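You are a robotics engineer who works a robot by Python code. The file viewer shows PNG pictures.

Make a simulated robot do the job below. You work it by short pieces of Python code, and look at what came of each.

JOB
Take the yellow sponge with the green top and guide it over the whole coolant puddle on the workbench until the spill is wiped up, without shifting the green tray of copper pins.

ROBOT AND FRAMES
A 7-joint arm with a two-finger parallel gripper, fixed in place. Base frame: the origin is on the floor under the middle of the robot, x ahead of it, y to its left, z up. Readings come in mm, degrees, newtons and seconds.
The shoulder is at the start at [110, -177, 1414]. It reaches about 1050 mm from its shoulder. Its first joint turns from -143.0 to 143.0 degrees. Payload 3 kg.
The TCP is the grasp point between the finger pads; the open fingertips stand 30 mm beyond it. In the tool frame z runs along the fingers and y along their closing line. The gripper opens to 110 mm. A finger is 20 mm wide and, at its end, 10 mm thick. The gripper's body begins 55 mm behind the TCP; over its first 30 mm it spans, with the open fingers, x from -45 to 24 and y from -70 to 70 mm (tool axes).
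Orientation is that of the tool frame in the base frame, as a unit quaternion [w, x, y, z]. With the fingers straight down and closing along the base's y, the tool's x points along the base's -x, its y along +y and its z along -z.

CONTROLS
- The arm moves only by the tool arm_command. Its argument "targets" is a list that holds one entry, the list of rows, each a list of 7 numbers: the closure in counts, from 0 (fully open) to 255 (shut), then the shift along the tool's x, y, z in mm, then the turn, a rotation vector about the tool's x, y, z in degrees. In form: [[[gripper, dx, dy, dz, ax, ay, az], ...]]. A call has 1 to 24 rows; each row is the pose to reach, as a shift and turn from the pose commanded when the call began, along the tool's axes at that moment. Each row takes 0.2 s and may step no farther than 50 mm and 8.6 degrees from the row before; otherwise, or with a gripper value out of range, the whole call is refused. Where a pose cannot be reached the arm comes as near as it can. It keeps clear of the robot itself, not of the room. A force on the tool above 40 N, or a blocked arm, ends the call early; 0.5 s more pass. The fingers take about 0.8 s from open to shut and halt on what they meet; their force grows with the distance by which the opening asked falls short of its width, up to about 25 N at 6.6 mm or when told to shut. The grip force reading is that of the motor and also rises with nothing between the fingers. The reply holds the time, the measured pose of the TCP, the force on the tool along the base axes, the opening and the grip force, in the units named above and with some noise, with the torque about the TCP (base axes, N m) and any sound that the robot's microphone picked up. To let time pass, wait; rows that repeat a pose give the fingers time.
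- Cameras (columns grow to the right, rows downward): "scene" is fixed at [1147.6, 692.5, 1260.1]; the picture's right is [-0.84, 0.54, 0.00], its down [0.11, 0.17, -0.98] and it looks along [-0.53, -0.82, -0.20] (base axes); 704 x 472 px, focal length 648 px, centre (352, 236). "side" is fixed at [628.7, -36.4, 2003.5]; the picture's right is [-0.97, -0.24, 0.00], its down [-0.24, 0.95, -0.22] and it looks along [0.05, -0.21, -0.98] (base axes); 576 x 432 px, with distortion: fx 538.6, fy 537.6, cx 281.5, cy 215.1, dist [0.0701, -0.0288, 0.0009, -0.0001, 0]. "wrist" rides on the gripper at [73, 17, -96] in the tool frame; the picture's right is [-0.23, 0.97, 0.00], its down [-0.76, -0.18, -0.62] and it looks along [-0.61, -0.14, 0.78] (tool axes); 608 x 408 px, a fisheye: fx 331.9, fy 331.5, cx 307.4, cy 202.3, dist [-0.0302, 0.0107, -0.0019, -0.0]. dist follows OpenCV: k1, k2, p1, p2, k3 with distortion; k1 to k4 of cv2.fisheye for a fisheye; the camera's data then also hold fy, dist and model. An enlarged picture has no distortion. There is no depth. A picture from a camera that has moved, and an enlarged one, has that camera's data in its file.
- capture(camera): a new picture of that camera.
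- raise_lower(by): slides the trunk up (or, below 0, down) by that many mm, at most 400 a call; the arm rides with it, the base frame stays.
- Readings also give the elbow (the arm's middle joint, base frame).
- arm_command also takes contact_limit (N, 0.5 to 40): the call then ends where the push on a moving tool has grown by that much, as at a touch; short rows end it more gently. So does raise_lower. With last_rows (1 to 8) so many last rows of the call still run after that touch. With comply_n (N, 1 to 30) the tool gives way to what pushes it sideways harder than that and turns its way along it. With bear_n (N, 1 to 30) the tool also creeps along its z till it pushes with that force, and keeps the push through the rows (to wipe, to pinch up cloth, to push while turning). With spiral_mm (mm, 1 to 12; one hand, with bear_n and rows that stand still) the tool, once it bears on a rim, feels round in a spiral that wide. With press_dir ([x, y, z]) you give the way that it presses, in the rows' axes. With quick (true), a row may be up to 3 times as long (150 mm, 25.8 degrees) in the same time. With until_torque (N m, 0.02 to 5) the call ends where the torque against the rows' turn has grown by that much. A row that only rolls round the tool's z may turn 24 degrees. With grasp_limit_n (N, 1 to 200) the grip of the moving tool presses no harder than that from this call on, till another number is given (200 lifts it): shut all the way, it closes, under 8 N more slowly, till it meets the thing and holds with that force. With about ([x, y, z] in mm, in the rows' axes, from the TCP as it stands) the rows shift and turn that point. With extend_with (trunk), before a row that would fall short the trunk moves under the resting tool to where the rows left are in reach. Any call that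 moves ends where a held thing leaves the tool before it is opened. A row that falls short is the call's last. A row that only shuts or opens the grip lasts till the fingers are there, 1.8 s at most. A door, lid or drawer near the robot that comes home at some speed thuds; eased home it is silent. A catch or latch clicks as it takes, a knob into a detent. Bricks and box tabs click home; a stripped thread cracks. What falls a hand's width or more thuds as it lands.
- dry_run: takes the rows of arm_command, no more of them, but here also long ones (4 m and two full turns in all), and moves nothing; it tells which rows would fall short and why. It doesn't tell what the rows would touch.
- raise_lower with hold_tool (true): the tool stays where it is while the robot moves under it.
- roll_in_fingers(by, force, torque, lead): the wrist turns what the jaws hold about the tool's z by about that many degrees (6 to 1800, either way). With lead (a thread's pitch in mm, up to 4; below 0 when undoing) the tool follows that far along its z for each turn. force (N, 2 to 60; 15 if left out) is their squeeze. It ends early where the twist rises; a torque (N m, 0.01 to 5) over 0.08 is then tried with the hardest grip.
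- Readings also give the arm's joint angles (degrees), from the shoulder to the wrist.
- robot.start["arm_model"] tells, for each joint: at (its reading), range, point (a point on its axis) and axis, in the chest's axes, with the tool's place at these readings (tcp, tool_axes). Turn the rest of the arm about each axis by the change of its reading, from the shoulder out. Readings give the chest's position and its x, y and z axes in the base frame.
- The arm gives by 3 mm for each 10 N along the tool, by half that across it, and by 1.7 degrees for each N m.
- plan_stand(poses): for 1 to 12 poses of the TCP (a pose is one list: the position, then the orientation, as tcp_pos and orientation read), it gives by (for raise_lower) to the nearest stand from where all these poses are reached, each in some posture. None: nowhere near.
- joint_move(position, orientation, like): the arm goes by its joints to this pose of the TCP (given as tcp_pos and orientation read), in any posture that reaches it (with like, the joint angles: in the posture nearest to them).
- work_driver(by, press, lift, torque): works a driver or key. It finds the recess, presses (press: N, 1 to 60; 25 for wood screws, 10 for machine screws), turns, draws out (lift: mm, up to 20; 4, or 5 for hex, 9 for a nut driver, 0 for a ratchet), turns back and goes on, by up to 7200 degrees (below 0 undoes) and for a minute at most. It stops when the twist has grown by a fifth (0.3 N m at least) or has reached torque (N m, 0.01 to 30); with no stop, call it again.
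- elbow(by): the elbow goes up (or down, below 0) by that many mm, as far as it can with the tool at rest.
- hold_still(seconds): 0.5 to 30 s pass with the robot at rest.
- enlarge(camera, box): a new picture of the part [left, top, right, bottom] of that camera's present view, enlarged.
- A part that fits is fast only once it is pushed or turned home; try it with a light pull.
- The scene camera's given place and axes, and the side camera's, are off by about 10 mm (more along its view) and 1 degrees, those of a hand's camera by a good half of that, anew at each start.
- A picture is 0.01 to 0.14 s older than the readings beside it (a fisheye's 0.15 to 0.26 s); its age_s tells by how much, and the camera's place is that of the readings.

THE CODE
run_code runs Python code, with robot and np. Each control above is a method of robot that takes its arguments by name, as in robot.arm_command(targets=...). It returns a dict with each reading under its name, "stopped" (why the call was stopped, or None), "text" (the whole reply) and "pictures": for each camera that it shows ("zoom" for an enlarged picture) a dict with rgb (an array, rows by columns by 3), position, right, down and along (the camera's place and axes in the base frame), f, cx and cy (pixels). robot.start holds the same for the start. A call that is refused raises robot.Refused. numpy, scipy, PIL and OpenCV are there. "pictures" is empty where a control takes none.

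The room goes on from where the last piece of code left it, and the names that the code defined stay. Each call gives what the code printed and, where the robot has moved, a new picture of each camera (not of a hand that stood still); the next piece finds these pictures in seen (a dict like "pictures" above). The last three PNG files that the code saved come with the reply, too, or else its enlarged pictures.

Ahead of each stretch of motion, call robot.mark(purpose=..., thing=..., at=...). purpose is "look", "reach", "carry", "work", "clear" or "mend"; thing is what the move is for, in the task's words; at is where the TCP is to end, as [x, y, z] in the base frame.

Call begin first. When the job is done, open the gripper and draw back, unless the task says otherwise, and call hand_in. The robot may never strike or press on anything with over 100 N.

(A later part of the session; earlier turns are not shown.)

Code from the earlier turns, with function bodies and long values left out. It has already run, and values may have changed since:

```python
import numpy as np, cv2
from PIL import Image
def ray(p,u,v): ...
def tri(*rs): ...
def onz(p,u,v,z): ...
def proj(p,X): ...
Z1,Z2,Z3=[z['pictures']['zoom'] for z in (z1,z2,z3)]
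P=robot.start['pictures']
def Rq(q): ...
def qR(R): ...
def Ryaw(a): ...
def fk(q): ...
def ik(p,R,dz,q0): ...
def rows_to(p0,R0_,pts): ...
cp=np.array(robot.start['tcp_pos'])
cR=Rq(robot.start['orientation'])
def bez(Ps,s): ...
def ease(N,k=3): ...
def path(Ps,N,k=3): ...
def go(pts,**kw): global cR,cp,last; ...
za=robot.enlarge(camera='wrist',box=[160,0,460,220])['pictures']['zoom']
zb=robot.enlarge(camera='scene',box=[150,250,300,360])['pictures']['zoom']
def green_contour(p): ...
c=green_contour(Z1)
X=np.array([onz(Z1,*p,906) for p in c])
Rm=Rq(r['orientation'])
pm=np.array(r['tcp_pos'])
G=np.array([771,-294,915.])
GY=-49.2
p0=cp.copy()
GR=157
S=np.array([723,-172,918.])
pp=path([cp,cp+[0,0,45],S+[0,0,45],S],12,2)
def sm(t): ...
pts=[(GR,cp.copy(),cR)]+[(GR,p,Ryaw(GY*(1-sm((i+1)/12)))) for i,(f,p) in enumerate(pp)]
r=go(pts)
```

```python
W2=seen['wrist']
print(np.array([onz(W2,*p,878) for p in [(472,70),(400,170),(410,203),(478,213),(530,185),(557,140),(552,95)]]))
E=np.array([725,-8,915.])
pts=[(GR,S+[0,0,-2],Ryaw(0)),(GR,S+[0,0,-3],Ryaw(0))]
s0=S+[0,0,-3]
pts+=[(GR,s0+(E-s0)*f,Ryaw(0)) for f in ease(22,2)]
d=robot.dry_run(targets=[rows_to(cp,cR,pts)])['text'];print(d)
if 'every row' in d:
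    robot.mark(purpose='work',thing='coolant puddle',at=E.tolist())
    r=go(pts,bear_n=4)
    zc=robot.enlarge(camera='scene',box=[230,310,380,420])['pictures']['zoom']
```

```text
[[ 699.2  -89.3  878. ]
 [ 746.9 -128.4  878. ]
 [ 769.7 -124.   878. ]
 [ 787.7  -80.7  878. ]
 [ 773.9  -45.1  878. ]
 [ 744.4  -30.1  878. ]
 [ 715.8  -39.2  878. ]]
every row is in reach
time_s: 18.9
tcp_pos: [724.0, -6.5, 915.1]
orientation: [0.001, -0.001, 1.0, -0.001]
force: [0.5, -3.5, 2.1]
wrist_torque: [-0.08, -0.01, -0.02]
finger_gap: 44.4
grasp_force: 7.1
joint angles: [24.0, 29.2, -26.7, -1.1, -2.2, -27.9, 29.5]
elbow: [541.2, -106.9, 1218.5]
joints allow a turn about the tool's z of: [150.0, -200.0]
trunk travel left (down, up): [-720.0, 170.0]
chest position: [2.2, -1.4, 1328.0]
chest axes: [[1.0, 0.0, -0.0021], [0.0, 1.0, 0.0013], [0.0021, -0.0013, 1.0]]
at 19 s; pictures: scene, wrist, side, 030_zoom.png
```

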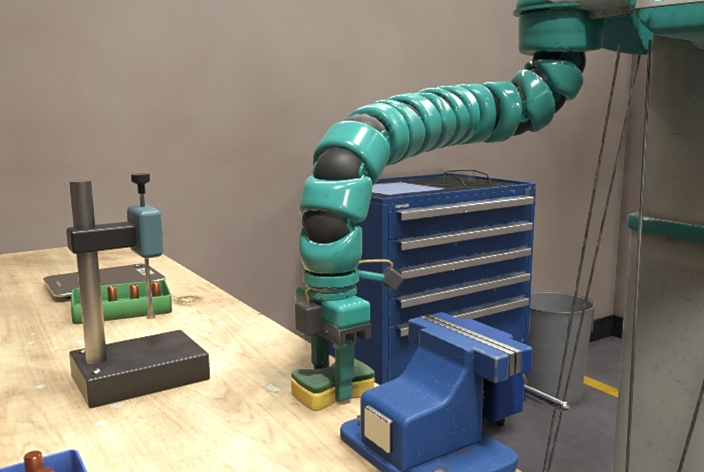

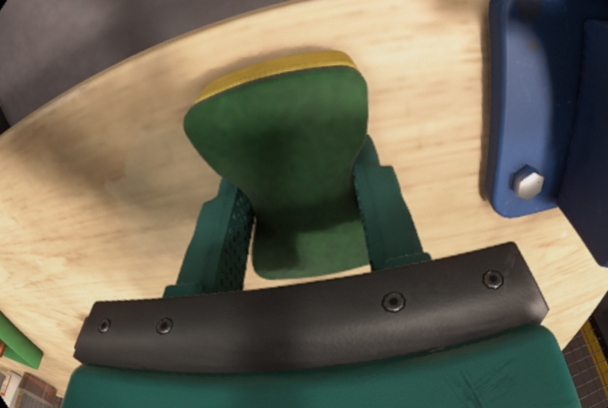

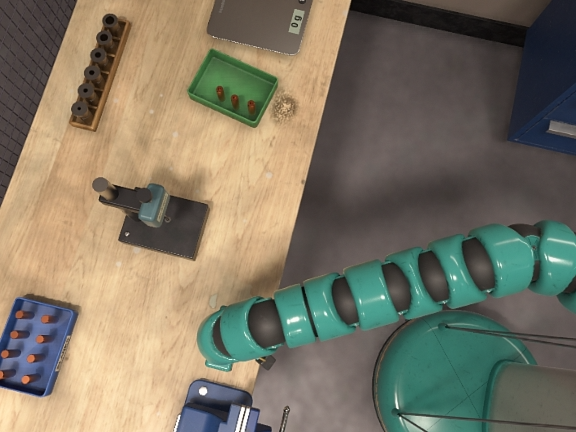

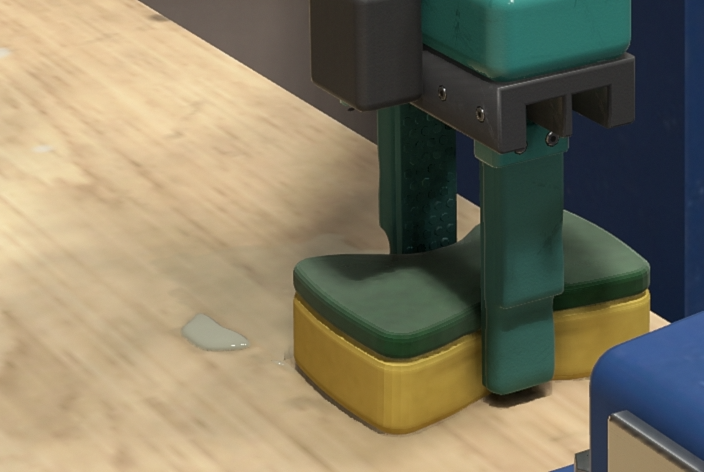

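```python
print([onz(zc,*p,874) for p in [(182,330),(200,314),(246,345),(283,360)]])
z=cp[2]
E2=np.array([760,-175,z])
pp=path([cp,[775,12,z],[765,-10,z],[760,-40,z],E2],24,2)
print(np.array([p for f,p in pp]))
pts=[(GR,p,Ryaw(0)) for f,p in pp]
d=robot.dry_run(targets=[rows_to(cp,cR,pts)])['text'];print(d)
if 'every row' in d:
    robot.mark(purpose='work',thing='coolant puddle',at=E2.tolist())
    r=go(pts,bear_n=4)
    zc=robot.enlarge(camera='scene',box=[230,330,370,430])['pictures']['zoom']
    zd=robot.enlarge(camera='side',box=[180,265,300,365])['pictures']['zoom']
    ze=robot.enlarge(camera='wrist',box=[370,20,608,240])['pictures']['zoom']
```

```text
[array([794.6, -79.9, 874. ]), array([784.3, -87.9, 874. ]), array([782.2, -58.6, 874. ]), array([777.2, -42.5, 874. ])]
[[ 727.5   -5.3  915.1]
 [ 734.6   -3.   915.1]
 [ 743.7   -0.9  915.1]
 [ 753.    -0.7  915.1]
 [ 760.4   -5.8  915.1]
 [ 762.9  -14.7  915.1]
 [ 763.4  -24.   915.1]
 [ 763.3  -33.4  915.1]
 [ 762.9  -42.7  915.1]
 [ 762.5  -52.   915.1]
 [ 762.1  -61.3  915.1]
 [ 761.7  -70.6  915.1]
 [ 761.4  -79.9  915.1]
 [ 761.1  -89.2  915.1]
 [ 760.8  -98.6  915.1]
 [ 760.6 -107.9  915.1]
 [ 760.4 -117.2  915.1]
 [ 760.3 -126.5  915.1]
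 [ 760.2 -135.8  915.1]
 [ 760.1 -145.2  915.1]
 [ 760.  -154.5  915.1]
 [ 760.  -163.8  915.1]
 [ 760.  -171.3  915.1]
 [ 760.  -175.   915.1]]
every row is in reach
time_s: 24.2
tcp_pos: [761.0, -174.9, 914.1]
orientation: [-0.001, -0.001, 1.0, 0.003]
force: [0.1, 1.6, 2.3]
wrist_torque: [0.09, 0.0, -0.02]
finger_gap: 44.4
grasp_force: 7.5
joint angles: [32.4, 30.1, -22.2, -2.3, 0.6, -27.0, 11.9]
elbow: [561.3, -216.9, 1224.3]
joints allow a turn about the tool's z of: [170.0, -180.0]
trunk travel left (down, up): [-720.0, 170.0]
chest position: [2.3, -1.5, 1328.1]
chest axes: [[1.0, 0.0, -0.0021], [0.0, 1.0, 0.0013], [0.0021, -0.0013, 1.0]]
at 24 s; pictures: scene, wrist, side, 034_zoom.png, 035_zoom.png, 036_zoom.png
```

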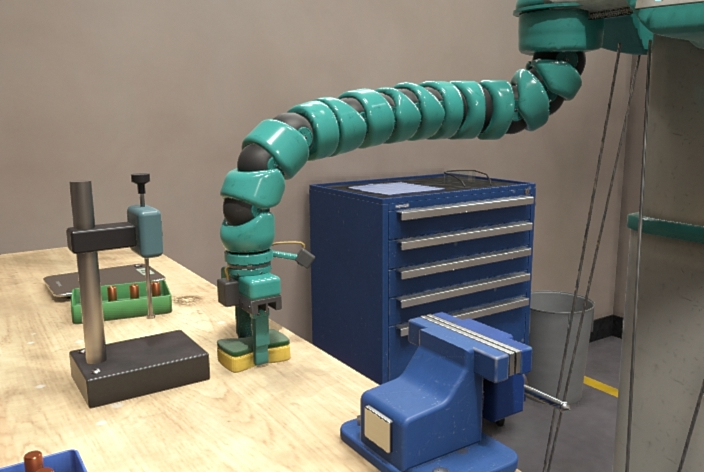

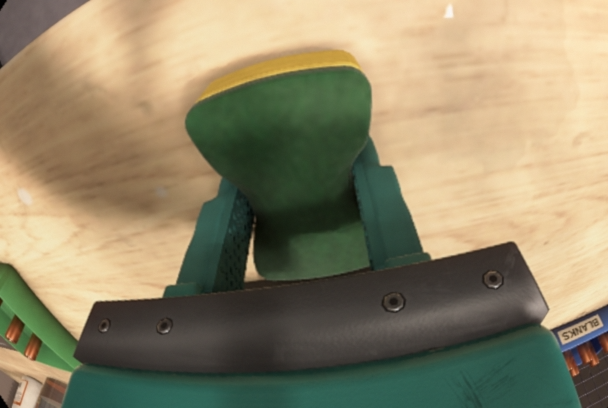

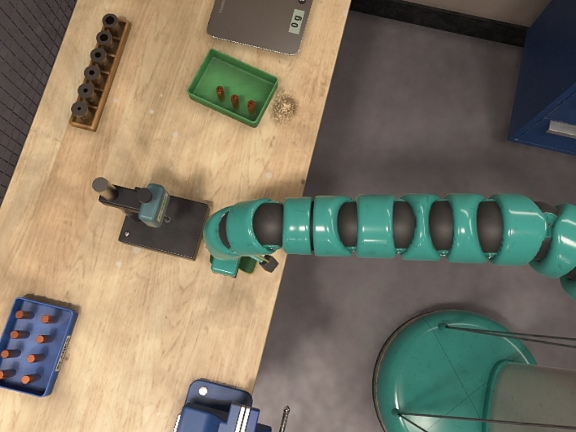

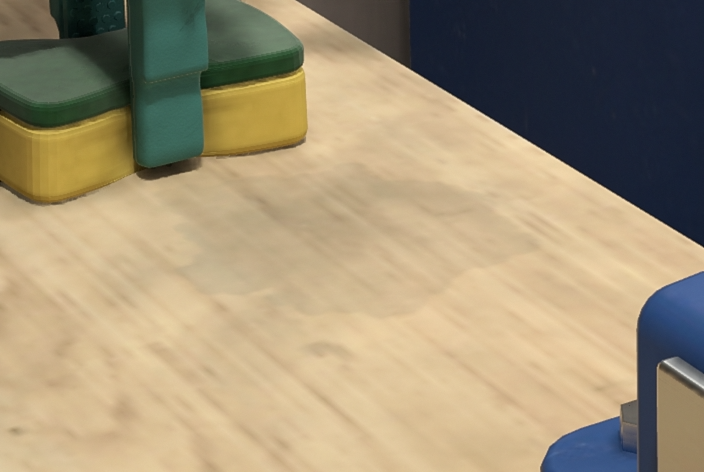

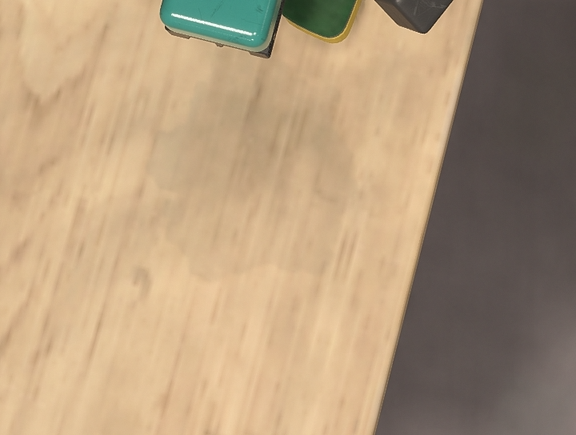

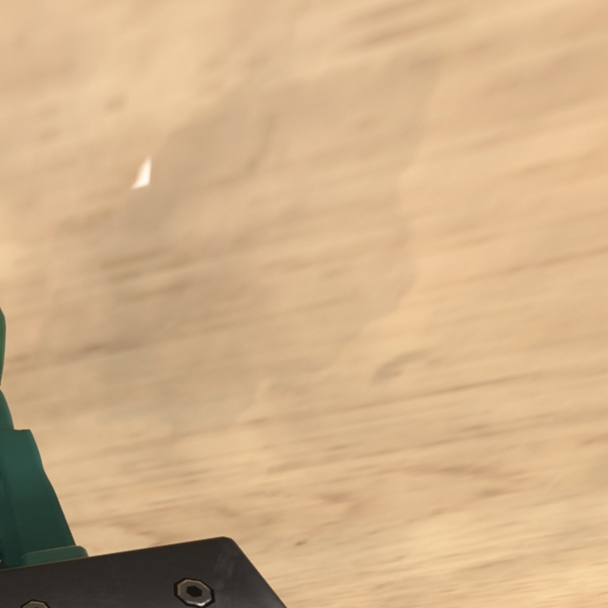

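```python
def ortho(p,z=878,x0=650,x1=850,y0=-200,y1=60,s=2.5):
    xs=np.arange(x1,x0,-1/s);ys=np.arange(y0,y1,1/s)
    XX,YY=np.meshgrid(xs,ys)
    X=np.stack([XX,YY,np.full_like(XX,z)],-1).reshape(-1,3)-p['position']
    q=np.stack([X@p['right'],X@p['down'],X@p['along']],-1)
    K=np.array([[p['f'],0,p['cx']],[0,p.get('fy',p['f']),p['cy']],[0,0,1]])
    if p.get('model')=='fisheye': uv,_=cv2.fisheye.projectPoints(q.reshape(-1,1,3),np.zeros(3),np.zeros(3),K,np.array(p['dist'],float))
    else: uv,_=cv2.projectPoints(q.reshape(-1,1,3),np.zeros(3),np.zeros(3),K,np.array(p.get('dist',np.zeros(5)),float))
    uv=uv.reshape(XX.shape+(2,)).astype(np.float32)
    return cv2.remap(p['rgb'],uv[...,0],uv[...,1],cv2.INTER_LINEAR)
def ratio(a,b):
    a=cv2.GaussianBlur(a.astype(np.float32),(0,0),2)+1;b=cv2.GaussianBlur(b.astype(np.float32),(0,0),2)+1
    q=b/a; q/=np.median(q[450:600,50:400].reshape(-1,3),0)
    return np.clip(128+(q-1)*700,0,255).astype(np.uint8)
o0=ortho(P['side']);o1=ortho(seen['side'])
Image.fromarray(np.hstack([o0,o1,ratio(o0,o1)])).save('cmp.png')
print('glint',onz(ze,143,177,878),'corner',onz(ze,438,55,878),onz(ze,240,88,878))
```

```text
glint [ 706.9 -104.2  878. ] corner [698.5 -42.3 878. ] [694.4 -84.  878. ]
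at 24 s; pictures: cmp.png
```

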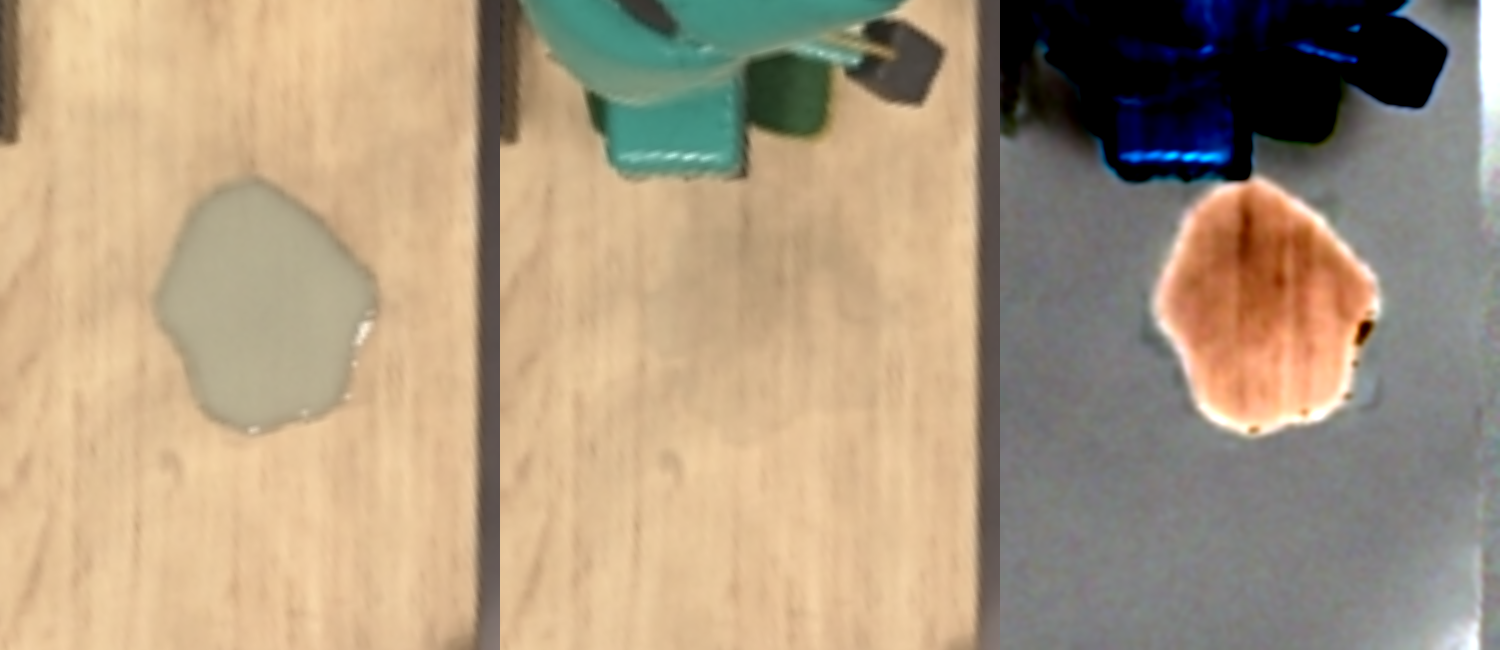

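```python
def enh(o):
    a=np.log(cv2.GaussianBlur(o.astype(np.float32),(0,0),1.5)+1)
    ch=a[...,0]-0.75*a[...,1]
    ch2=a[...,0]-0.55*a[...,2]
    out=[]
    for c in (ch,ch2):
        lo,hi=np.percentile(c[200:480,100:420],[1,99]);out.append(np.clip((c-lo)/(hi-lo)*255,0,255).astype(np.uint8))
    return out
ow=ortho(ze);os_=ortho(zd);oc=ortho(zc,z=873)
Image.fromarray(np.hstack([enh(ow)[1],enh(os_)[1],enh(oc)[1]])).save('enh.png')
for nm,o in (('side',os_),('wrist',ow)):
    a=np.log(o.astype(float)+1);c=a[...,0]-0.55*a[...,2]
    def v(x,y):
        i=int((y+200)*2.5);j=int((850-x)*2.5);return c[i-5:i+6,j-5:j+6].mean()
    print(nm,'once',[round(v(*a_)-v(*b_),4) for a_,b_ in [((703,-48),(692,-48)),((704,-46),(704,-32)),((701,-80),(689,-80)),((785,-75),(798,-75))]],'twice',[round(v(*a_)-v(*b_),4) for a_,b_ in [((750,-32),(750,-19)),((730,-38),(730,-25)),((760,-36),(760,-22))]])
```

```text
side once [np.float64(-0.0133), np.float64(-0.025), np.float64(-0.0296), np.float64(-0.0423)] twice [np.float64(-0.0253), np.float64(-0.0218), np.float64(-0.023)]
wrist once [np.float64(-0.0175), np.float64(-0.0242), np.float64(-0.0132), np.float64(-0.0442)] twice [np.float64(-0.0304), np.float64(-0.0101), np.float64(-0.04)]
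at 24 s; pictures: enh.png
```

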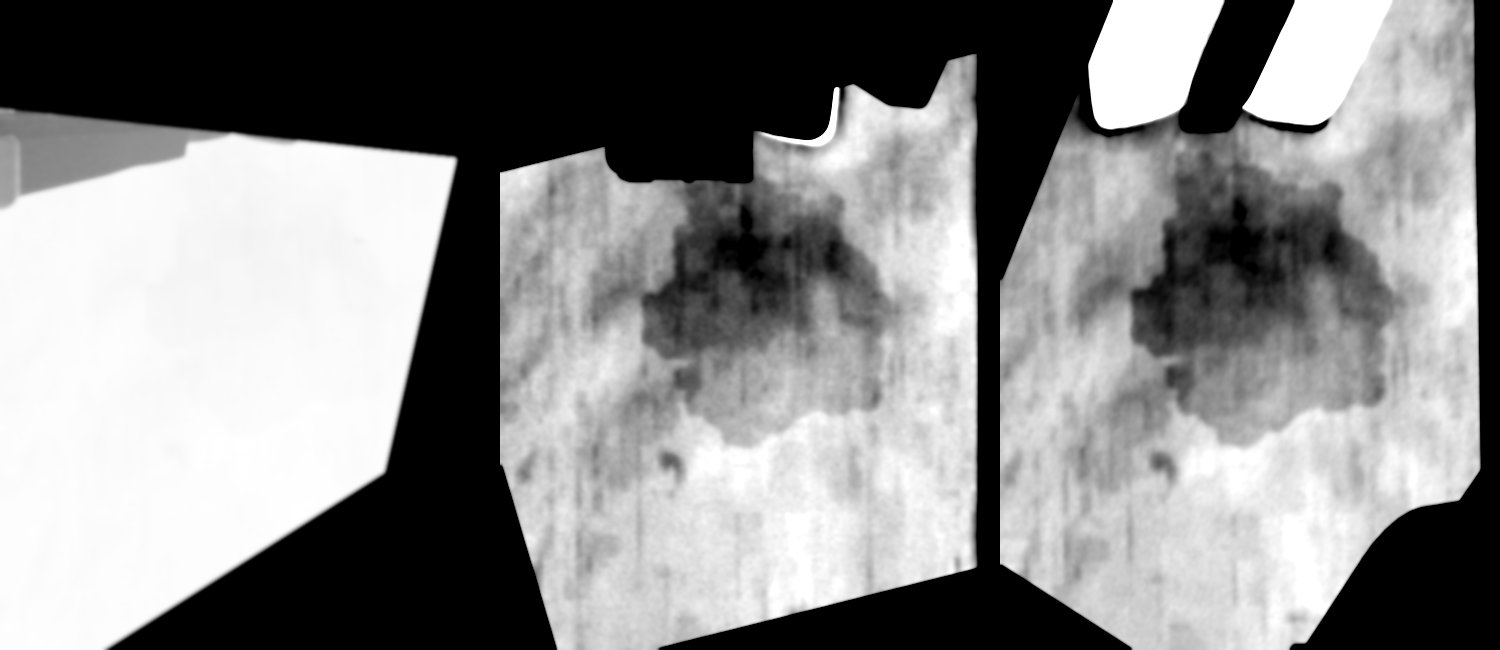

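```python
from scipy.interpolate import CubicSpline
z=cp[2]
wp=np.array([cp[:2],[738,-155],[729,-115],[728,-65],[732,-32],[745,-24],[757,-35],[759,-75],[759,-125],[759,-172]])
t=np.r_[0,np.cumsum(np.linalg.norm(np.diff(wp,axis=0),axis=1))];cs=CubicSpline(t,wp,bc_type='natural')
pts=[(GR,np.r_[cs(f*t[-1]),z],Ryaw(0)) for f in ease(24,2)]
d=robot.dry_run(targets=[rows_to(cp,cR,pts)])['text'];print(d)
if 'every row' in d:
    robot.mark(purpose='work',thing='coolant puddle',at=pts[-1][1].tolist())
    r=go(pts,bear_n=4)
    zc2=robot.enlarge(camera='scene',box=[230,330,370,430])['pictures']['zoom']
    zd2=robot.enlarge(camera='side',box=[180,265,300,365])['pictures']['zoom']
    ze2=robot.enlarge(camera='wrist',box=[370,20,608,240])['pictures']['zoom']
    Image.fromarray(np.hstack([zc['rgb'],zc2['rgb']])).save('a.png')
    Image.fromarray(np.hstack([ze['rgb'],ze2['rgb']])).save('b.png')
    Image.fromarray(np.hstack([enh(os_)[1],enh(ortho(zd2))[1],ratio(o1,ortho(robot.capture(camera='side')['pictures']['side']))[...,0]])).save('c.png')
```

```text
every row is in reach
time_s: 29.5
tcp_pos: [759.4, -171.9, 913.5]
orientation: [-0.001, -0.001, 1.0, 0.002]
force: [-0.7, 3.4, 3.9]
wrist_torque: [0.12, -0.07, -0.02]
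finger_gap: 44.4
grasp_force: 7.5
joint angles: [31.8, 31.2, -22.3, -3.8, 2.8, -25.7, 12.0]
elbow: [560.1, -213.9, 1235.5]
joints allow a turn about the tool's z of: [170.0, -180.0]
trunk travel left (down, up): [-720.0, 170.0]
chest position: [2.2, -1.3, 1328.1]
chest axes: [[1.0, 0.0, -0.002], [0.0, 1.0, 0.0012], [0.002, -0.0012, 1.0]]
at 30 s; pictures: scene, wrist, side, a.png, b.png, c.png
```

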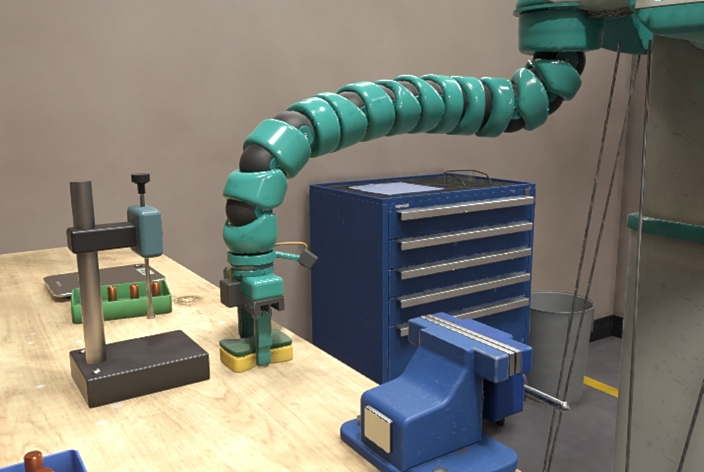

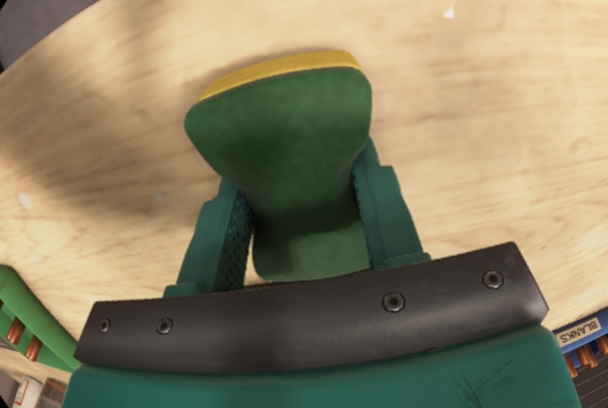

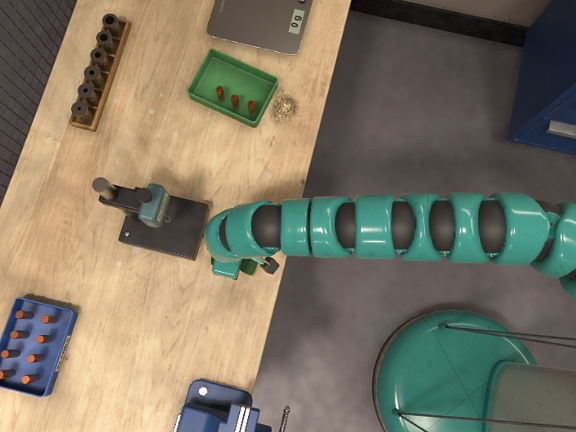

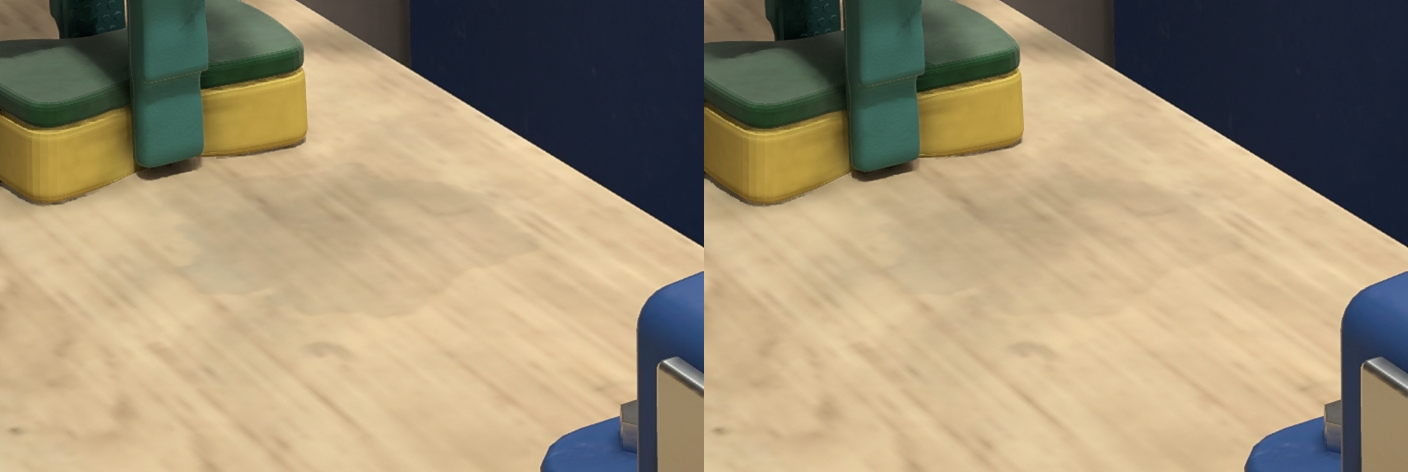

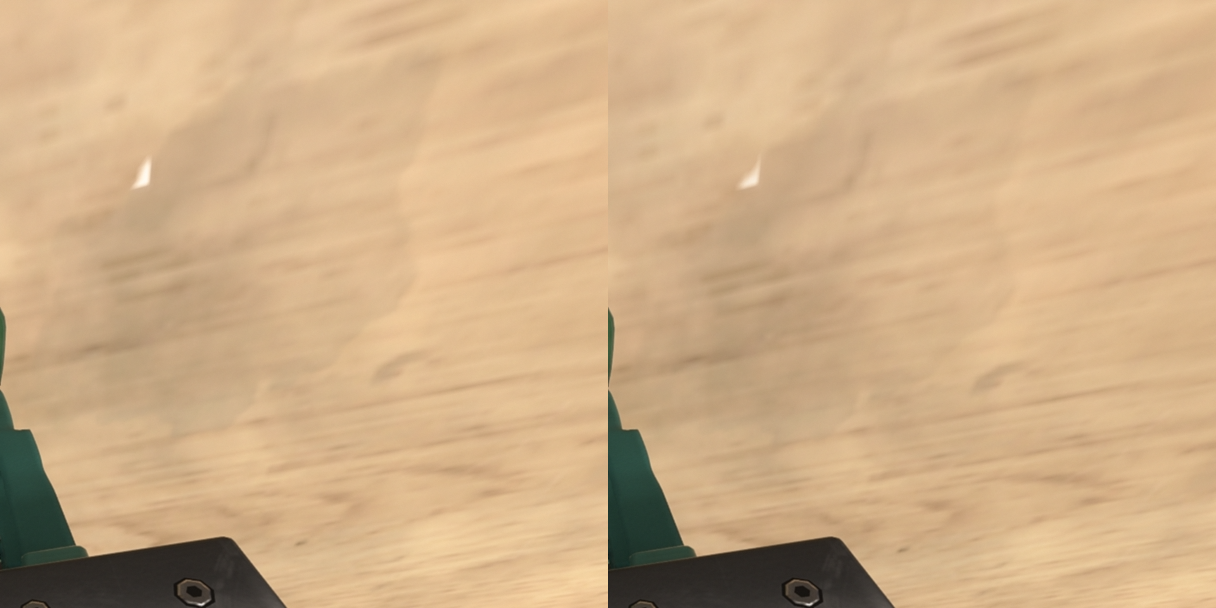

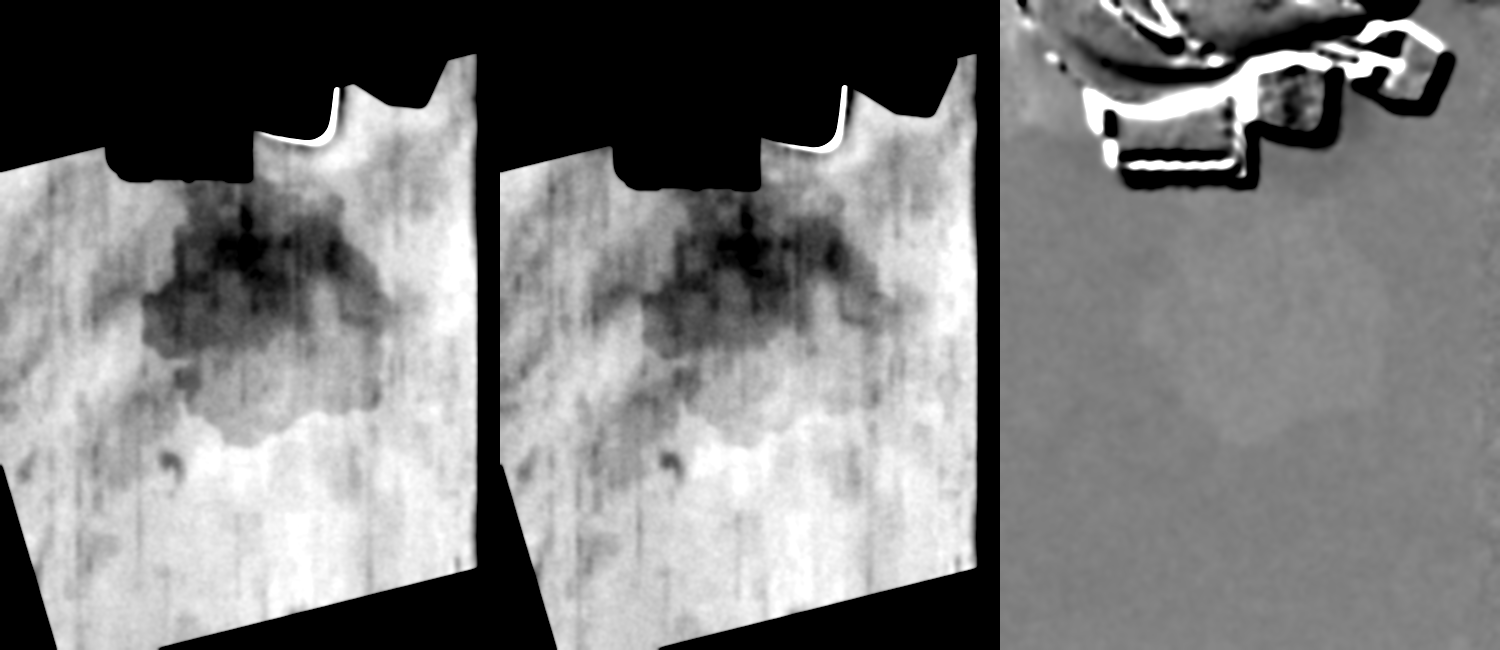

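```python
H=np.array([771,-294,914.5])
robot.mark(purpose='carry',thing='yellow sponge with the green top',at=H.tolist())
pp=path([cp,cp+[0,0,45],H+[0,0,45],H],12,2)
pts=[(GR,p,Ryaw(GY*sm((i-0.5)/10))) for i,(f,p) in enumerate(pp)]
r=go(pts)
zc3=robot.enlarge(camera='scene',box=[170,290,350,410])['pictures']['zoom']
zd3=robot.enlarge(camera='side',box=[170,230,320,360])['pictures']['zoom']
```

```text
time_s: 32.4
tcp_pos: [771.9, -294.5, 914.2]
orientation: [0.002, 0.419, 0.908, -0.003]
force: [1.0, -1.6, 2.6]
wrist_torque: [-0.01, -0.04, 0.0]
finger_gap: 44.4
grasp_force: 7.1
joint angles: [31.2, 30.5, -14.7, -2.9, 0.4, -26.5, 47.6]
elbow: [565.1, -285.2, 1230.1]
joints allow a turn about the tool's z of: [140.0, -220.0]
trunk travel left (down, up): [-720.0, 170.0]
chest position: [2.8, -2.9, 1328.4]
chest axes: [[1.0, 0.0, -0.0023], [0.0, 1.0, 0.0018], [0.0023, -0.0018, 1.0]]
at 32 s; pictures: scene, wrist, side, 046_zoom.png, 047_zoom.png
```

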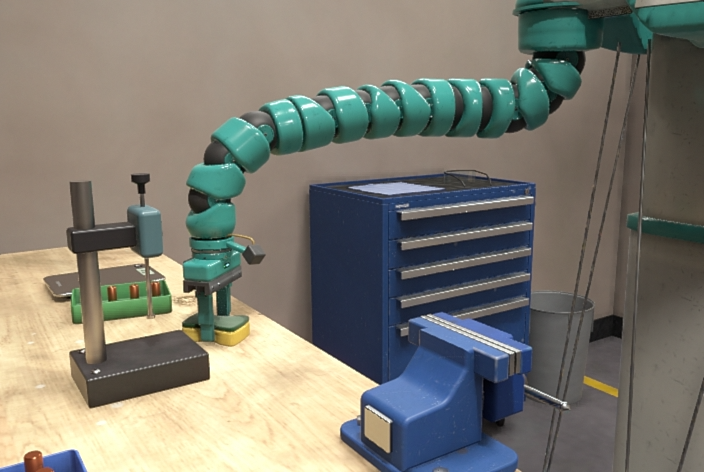

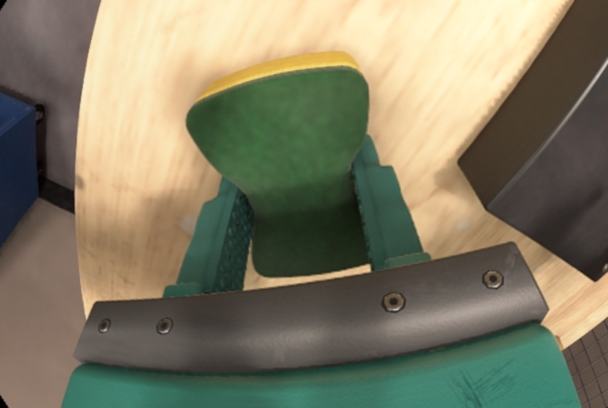

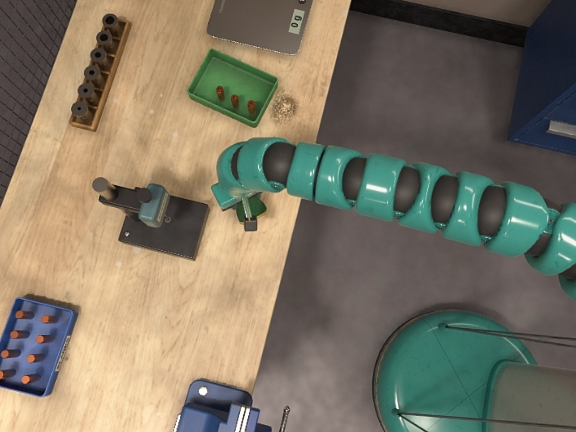

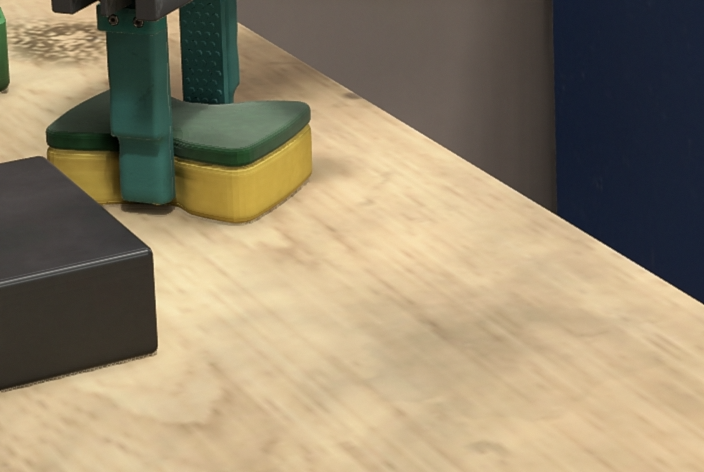

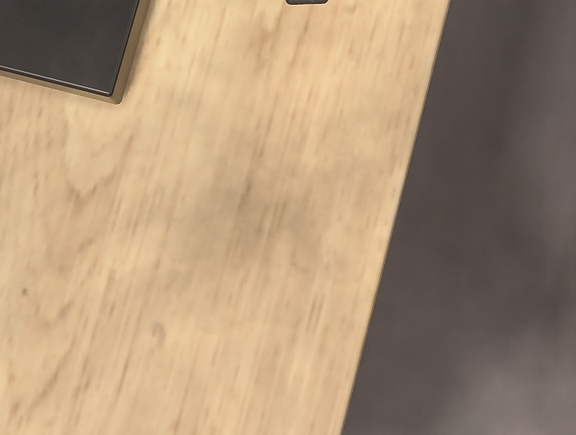

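```python
U=np.array([735,-290,1070.])
pp=path([cp,cp+[0,0,70],cp+[0,0,120],U],9,2)
pts=[(45,cp.copy(),cR)]+[(45*(1-sm(f*1.5-0.2)),p,cR) for f,p in pp]
d=robot.dry_run(targets=[rows_to(cp,cR,pts)])['text'];print(d)
if 'every row' in d:
    robot.mark(purpose='clear',thing='yellow sponge with the green top',at=U.tolist())
    r=go(pts)
    sc=robot.capture(camera='scene')['pictures']['scene'];sd=robot.capture(camera='side')['pictures']['side']
    zf=robot.enlarge(camera='scene',box=[170,290,350,410])['pictures']['zoom']
    Image.fromarray(np.hstack([Z3['rgb'],zf['rgb']])).save('final1.png')
    a=P['side']['rgb'][30:130,175:295];b=sd['rgb'][30:130,175:295]
    Image.fromarray(np.hstack([a,b])).resize((1200,500),Image.BICUBIC).save('final2.png')
    g=lambda im: cv2.cvtColor(im,cv2.COLOR_RGB2GRAY).astype(np.float32)
    print('tray shift px',cv2.phaseCorrelate(g(a[:90]),g(b[:90])))
```

```text
every row is in reach
time_s: 35.9
tcp_pos: [733.2, -290.6, 1069.3]
orientation: [0.002, 0.417, 0.909, 0.001]
force: [0.4, 0.2, -1.0]
wrist_torque: [0.02, 0.01, -0.02]
finger_gap: 108.3
grasp_force: 0.0
joint angles: [56.4, 33.5, -30.6, 2.5, 9.1, -34.8, 55.9]
elbow: [512.8, -313.5, 1312.8]
joints allow a turn about the tool's z of: [120.0, -220.0]
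trunk travel left (down, up): [-720.0, 170.0]
chest position: [3.4, -2.7, 1329.2]
chest axes: [[1.0, 0.0002, -0.0022], [-0.0002, 1.0, 0.0025], [0.0022, -0.0025, 1.0]]
tray shift px ((-0.13069031950681165, -0.1181346382077848), 0.7211821693844266)
at 36 s; pictures: scene, wrist, side, final1.png, final2.png
```

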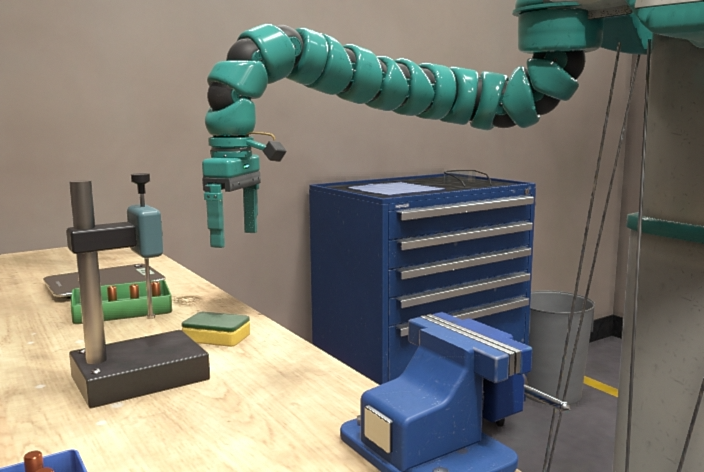

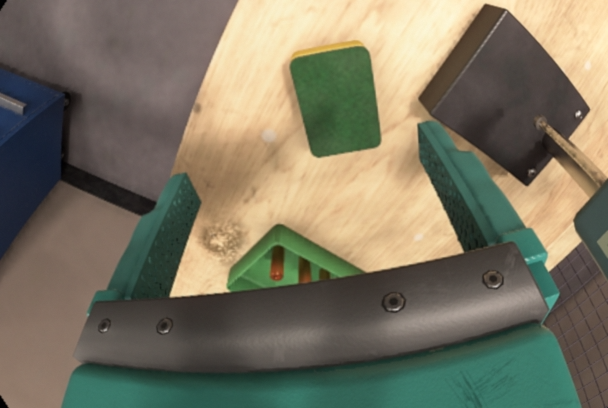

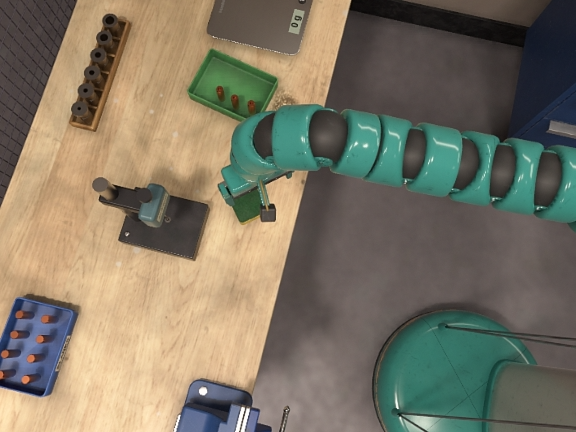

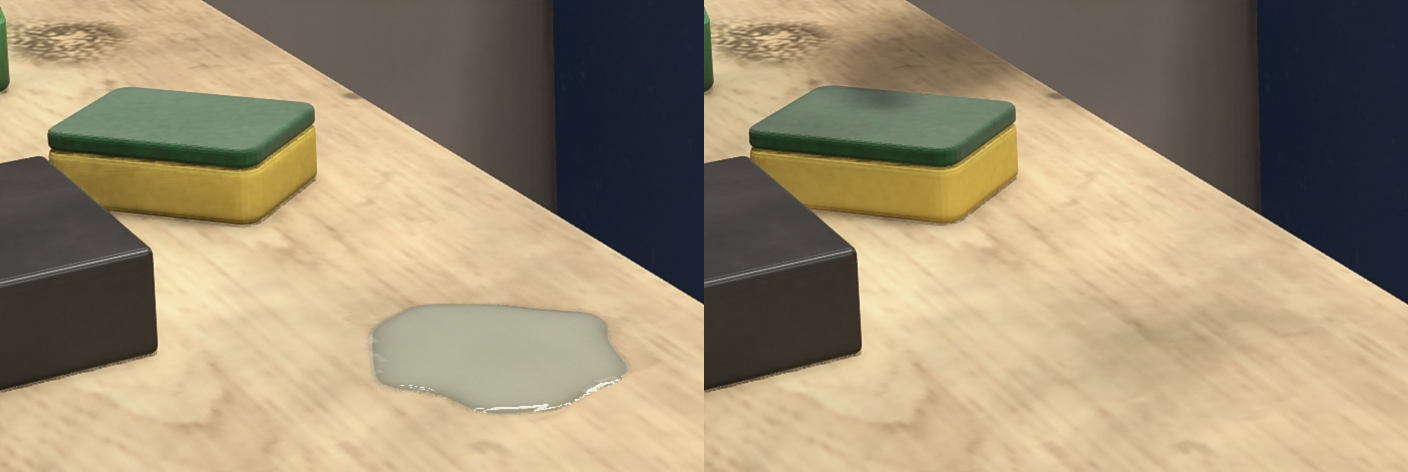

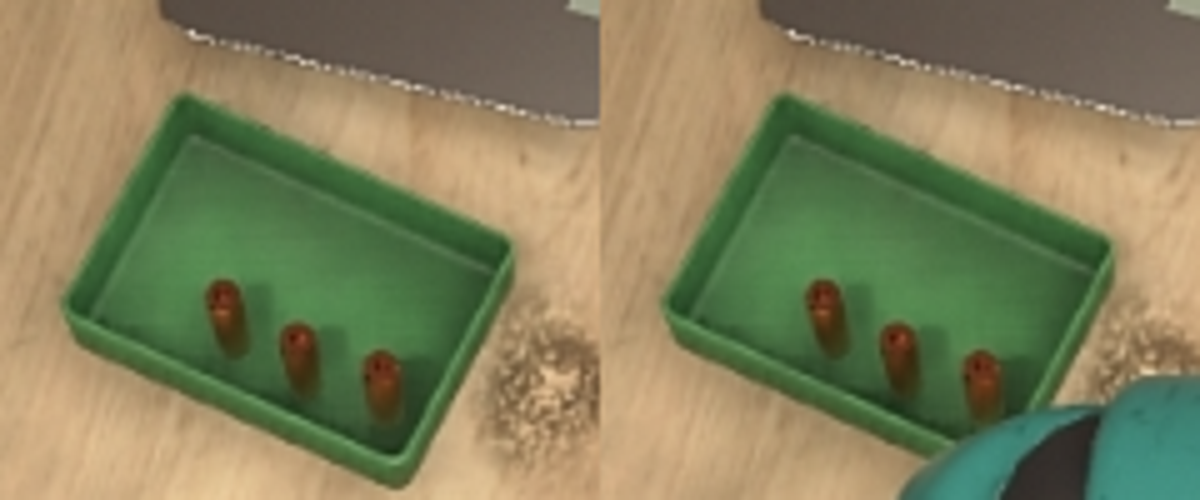

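Request:
hand_in()

```text
Handed in.
```

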